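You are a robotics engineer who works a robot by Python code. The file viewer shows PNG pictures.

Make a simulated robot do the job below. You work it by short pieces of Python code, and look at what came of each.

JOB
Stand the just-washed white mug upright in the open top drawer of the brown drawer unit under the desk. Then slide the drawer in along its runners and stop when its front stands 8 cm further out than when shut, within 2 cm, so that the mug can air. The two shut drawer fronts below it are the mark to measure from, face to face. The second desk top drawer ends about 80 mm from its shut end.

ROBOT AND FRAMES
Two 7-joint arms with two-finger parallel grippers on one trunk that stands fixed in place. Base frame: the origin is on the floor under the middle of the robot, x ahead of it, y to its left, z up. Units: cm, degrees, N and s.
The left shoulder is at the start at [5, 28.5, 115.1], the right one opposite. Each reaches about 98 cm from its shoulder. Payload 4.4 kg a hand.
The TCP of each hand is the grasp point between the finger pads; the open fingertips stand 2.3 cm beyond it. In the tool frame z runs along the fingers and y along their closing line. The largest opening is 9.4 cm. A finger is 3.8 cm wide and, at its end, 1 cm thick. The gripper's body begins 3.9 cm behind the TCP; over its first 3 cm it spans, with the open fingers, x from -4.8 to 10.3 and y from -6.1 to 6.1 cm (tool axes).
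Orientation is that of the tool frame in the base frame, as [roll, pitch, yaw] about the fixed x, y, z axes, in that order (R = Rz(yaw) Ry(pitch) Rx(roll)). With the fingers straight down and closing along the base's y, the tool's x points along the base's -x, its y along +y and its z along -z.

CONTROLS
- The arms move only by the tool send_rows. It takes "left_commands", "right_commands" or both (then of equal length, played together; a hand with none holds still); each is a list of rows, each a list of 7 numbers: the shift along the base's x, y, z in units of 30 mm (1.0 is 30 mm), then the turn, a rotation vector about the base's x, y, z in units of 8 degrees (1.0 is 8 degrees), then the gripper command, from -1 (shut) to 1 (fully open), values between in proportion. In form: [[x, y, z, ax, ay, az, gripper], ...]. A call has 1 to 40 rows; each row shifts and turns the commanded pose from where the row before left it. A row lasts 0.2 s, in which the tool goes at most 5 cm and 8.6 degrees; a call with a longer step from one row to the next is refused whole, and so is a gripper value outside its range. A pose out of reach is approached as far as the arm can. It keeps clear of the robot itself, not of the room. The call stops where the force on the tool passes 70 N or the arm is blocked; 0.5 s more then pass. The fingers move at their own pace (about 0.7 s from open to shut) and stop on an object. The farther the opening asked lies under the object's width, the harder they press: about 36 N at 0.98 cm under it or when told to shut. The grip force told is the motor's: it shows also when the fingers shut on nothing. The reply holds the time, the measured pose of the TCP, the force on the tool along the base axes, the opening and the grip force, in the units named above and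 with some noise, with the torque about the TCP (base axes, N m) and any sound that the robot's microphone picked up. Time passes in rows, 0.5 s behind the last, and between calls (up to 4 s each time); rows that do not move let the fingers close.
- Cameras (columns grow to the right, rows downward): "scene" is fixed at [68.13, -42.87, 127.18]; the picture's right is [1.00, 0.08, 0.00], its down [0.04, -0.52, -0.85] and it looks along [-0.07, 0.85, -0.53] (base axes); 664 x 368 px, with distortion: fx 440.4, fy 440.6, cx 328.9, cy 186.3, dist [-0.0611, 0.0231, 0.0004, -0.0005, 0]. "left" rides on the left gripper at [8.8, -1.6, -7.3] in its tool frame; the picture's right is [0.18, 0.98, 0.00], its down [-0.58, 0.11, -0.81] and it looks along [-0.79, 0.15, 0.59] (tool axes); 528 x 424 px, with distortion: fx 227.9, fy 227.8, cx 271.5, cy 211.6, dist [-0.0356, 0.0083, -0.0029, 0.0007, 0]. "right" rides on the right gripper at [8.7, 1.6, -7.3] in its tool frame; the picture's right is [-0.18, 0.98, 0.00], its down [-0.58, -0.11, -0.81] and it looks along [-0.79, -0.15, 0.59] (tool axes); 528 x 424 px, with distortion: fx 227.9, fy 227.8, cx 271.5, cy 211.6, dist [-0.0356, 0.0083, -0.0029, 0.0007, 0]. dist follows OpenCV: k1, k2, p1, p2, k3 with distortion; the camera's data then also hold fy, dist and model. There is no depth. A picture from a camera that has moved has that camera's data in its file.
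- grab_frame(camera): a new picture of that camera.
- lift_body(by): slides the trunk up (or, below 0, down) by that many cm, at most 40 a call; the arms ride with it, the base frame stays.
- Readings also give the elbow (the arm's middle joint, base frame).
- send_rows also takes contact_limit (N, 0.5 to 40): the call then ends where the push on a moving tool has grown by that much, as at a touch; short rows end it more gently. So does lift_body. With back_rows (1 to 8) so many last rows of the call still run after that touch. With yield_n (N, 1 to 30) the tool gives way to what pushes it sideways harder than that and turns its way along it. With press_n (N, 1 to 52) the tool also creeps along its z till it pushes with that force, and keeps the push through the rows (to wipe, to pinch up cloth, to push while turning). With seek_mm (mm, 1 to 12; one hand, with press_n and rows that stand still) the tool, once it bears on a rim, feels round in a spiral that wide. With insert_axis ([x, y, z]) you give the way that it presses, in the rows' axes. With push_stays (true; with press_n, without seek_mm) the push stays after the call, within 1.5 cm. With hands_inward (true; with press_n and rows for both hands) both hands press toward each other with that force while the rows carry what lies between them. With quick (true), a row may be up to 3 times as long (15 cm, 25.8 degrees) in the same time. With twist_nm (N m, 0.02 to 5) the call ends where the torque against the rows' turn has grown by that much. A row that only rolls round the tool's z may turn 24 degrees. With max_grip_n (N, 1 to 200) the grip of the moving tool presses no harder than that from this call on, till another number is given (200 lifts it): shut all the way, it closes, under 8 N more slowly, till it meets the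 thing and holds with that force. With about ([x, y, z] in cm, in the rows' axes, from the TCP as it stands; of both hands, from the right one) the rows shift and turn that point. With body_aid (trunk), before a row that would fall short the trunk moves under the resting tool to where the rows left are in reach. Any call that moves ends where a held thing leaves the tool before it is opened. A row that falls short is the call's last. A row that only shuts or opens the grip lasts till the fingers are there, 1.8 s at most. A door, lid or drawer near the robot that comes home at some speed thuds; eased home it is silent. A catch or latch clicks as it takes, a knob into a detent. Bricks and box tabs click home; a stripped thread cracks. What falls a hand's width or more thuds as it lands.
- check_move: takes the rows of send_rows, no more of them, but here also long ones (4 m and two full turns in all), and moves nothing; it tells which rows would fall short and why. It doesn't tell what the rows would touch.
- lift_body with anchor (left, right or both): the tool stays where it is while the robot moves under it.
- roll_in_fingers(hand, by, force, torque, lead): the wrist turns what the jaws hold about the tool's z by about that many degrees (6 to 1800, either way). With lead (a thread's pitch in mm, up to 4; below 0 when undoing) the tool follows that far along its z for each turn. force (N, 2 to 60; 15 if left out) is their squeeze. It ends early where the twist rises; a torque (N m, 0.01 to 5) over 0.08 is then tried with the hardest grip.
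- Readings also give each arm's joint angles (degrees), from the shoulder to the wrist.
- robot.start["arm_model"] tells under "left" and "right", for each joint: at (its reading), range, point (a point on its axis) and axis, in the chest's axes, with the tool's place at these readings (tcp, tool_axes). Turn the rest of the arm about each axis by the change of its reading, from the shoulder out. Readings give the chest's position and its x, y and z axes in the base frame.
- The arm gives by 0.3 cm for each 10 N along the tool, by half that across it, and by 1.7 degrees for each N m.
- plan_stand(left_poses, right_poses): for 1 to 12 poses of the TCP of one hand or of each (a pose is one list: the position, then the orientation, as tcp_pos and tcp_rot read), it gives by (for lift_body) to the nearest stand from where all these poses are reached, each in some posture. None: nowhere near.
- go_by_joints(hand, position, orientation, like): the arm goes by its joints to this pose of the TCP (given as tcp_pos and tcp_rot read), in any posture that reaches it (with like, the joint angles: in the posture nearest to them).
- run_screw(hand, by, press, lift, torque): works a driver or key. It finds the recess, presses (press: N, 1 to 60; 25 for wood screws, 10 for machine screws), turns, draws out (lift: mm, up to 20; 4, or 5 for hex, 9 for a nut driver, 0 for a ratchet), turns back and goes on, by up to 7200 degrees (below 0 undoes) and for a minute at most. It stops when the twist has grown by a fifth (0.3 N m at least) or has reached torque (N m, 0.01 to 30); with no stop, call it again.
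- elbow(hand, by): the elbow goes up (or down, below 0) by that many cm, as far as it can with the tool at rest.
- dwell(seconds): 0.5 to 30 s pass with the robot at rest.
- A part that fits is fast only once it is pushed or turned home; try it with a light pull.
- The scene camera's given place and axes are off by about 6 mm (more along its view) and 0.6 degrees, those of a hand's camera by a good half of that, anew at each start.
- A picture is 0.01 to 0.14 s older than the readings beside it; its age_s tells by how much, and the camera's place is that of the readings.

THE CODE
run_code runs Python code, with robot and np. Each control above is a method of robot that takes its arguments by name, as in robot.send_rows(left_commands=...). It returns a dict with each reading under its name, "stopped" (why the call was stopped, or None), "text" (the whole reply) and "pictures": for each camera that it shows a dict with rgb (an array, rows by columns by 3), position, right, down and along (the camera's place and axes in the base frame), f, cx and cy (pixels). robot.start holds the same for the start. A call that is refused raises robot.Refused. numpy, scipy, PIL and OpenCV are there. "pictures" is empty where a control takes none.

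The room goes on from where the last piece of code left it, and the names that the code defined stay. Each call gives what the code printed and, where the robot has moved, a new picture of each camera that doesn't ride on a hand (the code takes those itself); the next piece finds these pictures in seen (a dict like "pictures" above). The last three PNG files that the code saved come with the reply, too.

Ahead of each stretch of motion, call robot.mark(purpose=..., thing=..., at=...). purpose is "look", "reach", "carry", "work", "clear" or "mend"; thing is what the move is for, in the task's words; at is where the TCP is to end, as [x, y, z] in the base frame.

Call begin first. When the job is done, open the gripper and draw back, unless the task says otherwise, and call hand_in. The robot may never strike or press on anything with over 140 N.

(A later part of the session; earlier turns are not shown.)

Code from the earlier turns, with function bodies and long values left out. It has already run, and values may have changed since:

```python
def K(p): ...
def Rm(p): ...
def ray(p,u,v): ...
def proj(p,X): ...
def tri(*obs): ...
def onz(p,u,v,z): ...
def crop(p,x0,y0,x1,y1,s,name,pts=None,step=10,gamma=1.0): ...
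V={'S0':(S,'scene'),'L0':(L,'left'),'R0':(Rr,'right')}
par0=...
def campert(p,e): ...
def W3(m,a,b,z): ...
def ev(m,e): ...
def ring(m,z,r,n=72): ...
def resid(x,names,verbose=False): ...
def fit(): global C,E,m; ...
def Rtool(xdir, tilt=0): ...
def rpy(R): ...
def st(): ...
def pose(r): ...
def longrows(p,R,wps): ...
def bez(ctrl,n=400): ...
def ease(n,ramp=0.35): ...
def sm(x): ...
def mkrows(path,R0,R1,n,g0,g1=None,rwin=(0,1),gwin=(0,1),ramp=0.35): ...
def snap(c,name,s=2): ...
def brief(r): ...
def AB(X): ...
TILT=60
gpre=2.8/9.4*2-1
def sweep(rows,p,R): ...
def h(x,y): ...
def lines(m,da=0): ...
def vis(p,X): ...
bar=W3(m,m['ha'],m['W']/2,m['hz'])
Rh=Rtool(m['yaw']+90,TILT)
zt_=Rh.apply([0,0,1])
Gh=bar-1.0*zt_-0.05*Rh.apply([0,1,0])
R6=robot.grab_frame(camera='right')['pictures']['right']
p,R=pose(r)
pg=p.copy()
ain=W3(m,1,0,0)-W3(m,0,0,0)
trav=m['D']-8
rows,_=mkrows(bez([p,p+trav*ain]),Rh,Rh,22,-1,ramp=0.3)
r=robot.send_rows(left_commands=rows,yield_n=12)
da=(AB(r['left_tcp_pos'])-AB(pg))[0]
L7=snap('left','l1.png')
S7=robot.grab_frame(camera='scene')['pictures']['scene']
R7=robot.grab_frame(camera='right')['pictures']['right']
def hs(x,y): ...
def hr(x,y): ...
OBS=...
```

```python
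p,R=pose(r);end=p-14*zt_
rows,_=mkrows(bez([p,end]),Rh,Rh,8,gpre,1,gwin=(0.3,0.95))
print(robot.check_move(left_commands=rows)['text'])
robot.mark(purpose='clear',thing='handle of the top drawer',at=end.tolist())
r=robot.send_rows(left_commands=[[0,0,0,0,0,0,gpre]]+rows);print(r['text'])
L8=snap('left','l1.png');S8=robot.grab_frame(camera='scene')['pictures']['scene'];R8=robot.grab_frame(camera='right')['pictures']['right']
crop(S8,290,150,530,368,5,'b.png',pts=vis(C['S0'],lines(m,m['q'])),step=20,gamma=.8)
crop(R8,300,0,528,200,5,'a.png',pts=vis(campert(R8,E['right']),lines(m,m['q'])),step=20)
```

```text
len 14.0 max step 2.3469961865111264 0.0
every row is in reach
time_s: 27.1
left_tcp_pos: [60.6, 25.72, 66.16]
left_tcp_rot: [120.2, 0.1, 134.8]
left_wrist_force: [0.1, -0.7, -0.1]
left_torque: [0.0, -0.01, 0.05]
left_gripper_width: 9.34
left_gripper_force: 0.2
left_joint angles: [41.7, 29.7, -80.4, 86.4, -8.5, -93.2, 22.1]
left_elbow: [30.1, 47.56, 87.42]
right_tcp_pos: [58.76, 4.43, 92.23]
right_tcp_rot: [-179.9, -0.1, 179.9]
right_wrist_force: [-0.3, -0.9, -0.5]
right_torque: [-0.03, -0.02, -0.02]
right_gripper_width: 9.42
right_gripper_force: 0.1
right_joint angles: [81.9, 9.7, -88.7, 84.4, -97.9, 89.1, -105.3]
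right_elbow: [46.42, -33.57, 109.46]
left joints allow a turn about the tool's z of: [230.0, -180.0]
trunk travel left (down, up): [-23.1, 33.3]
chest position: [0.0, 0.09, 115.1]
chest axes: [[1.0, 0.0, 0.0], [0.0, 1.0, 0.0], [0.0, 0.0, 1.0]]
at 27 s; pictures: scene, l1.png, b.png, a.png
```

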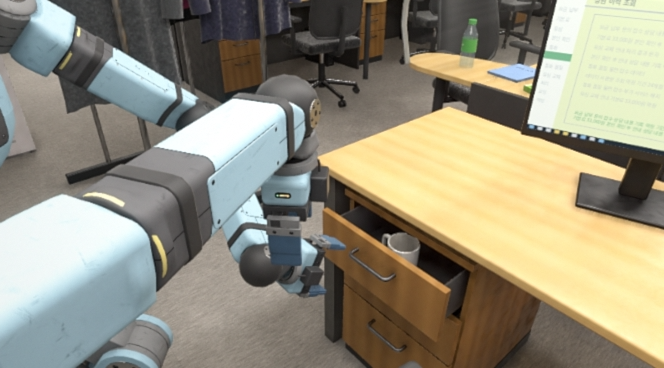

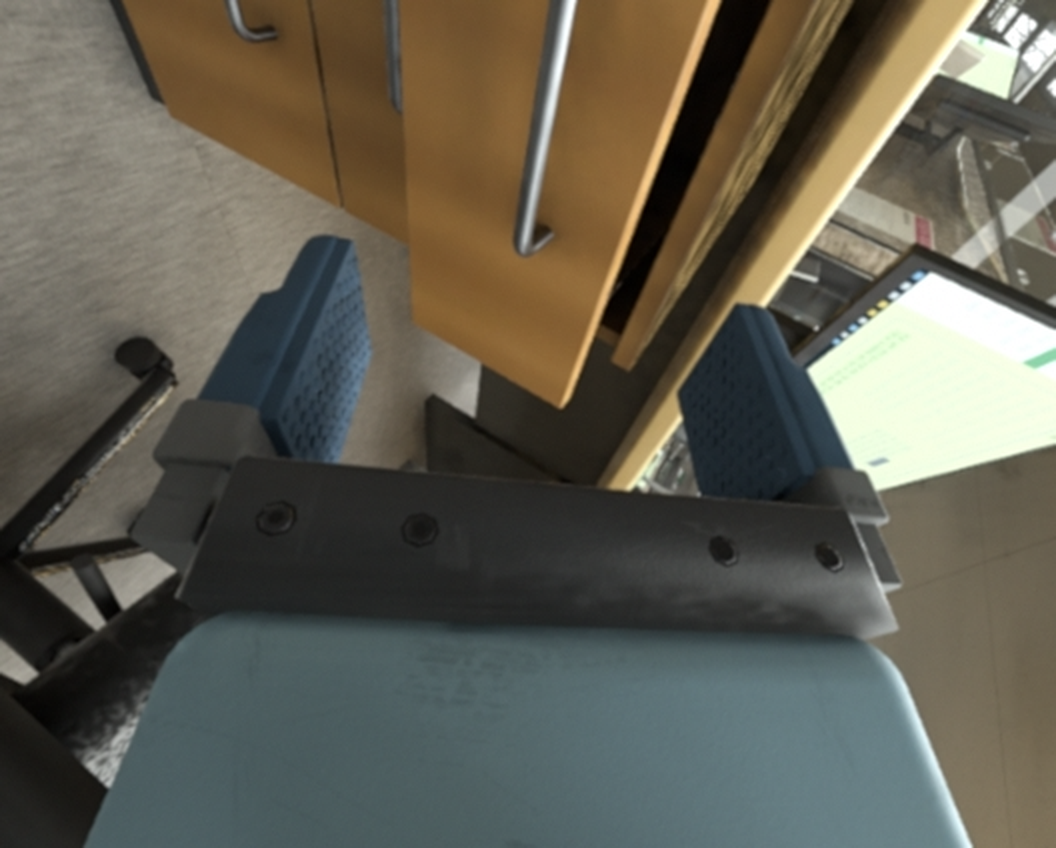

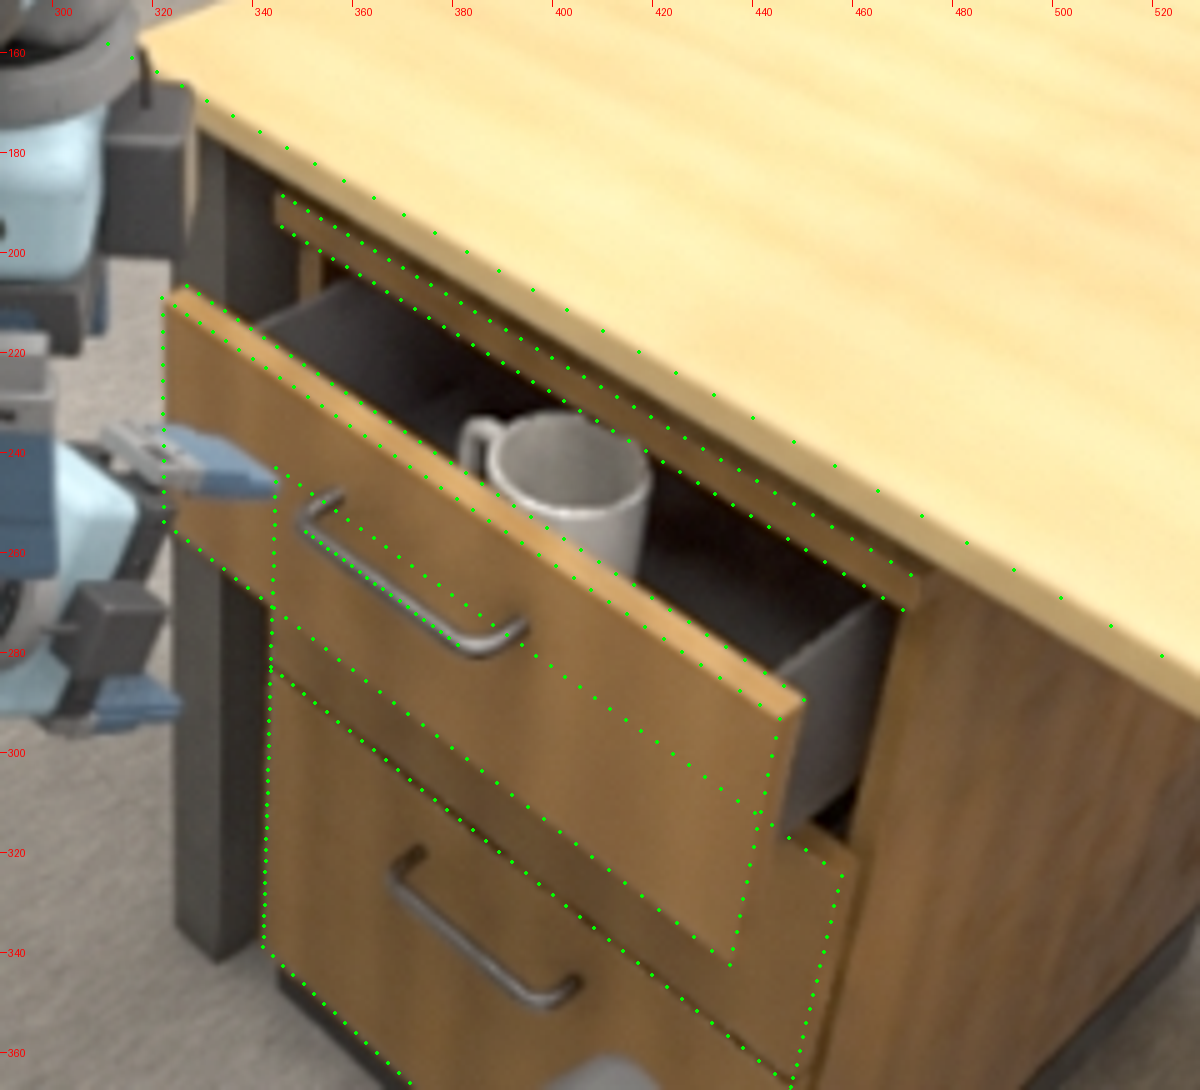

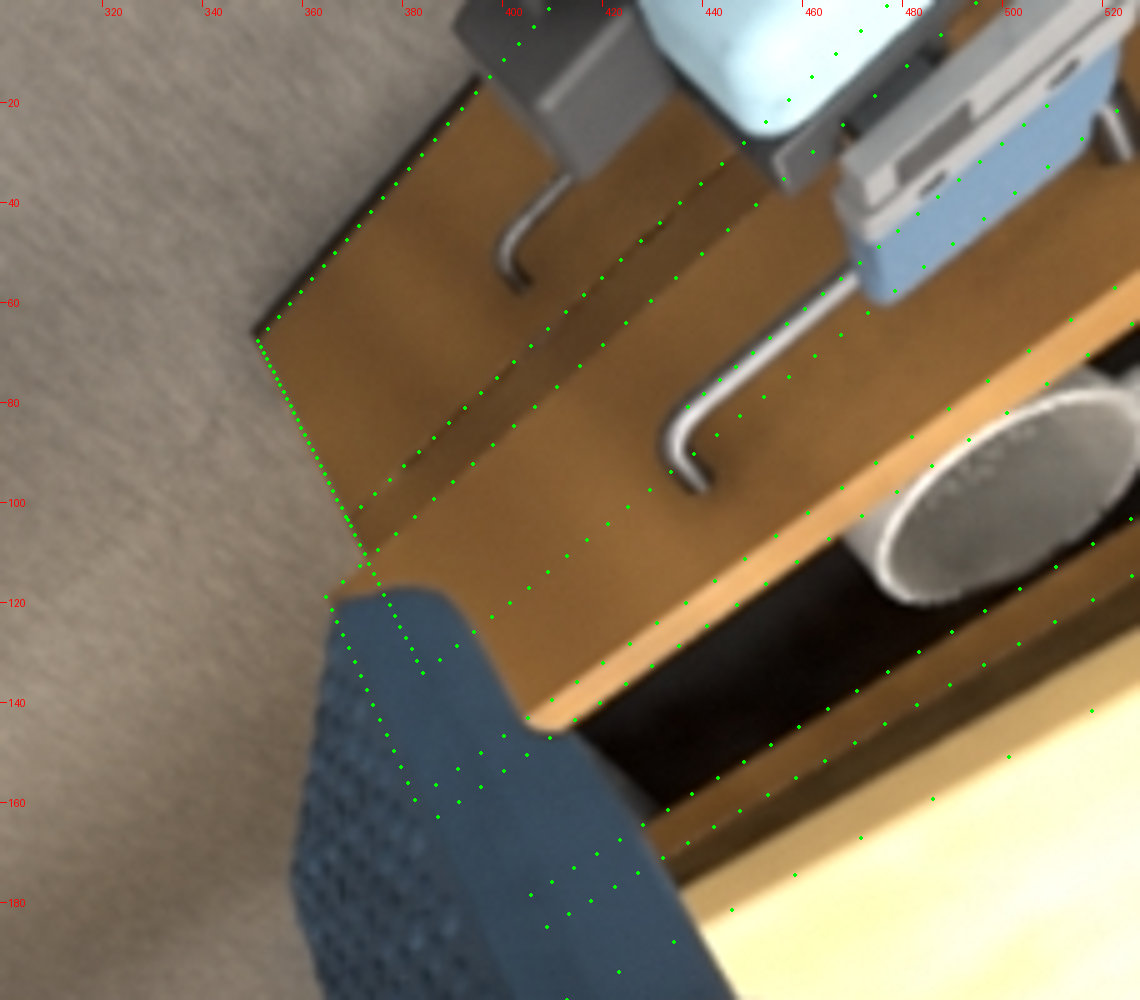

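Request:
hand_in()

```text
Handed in.
```

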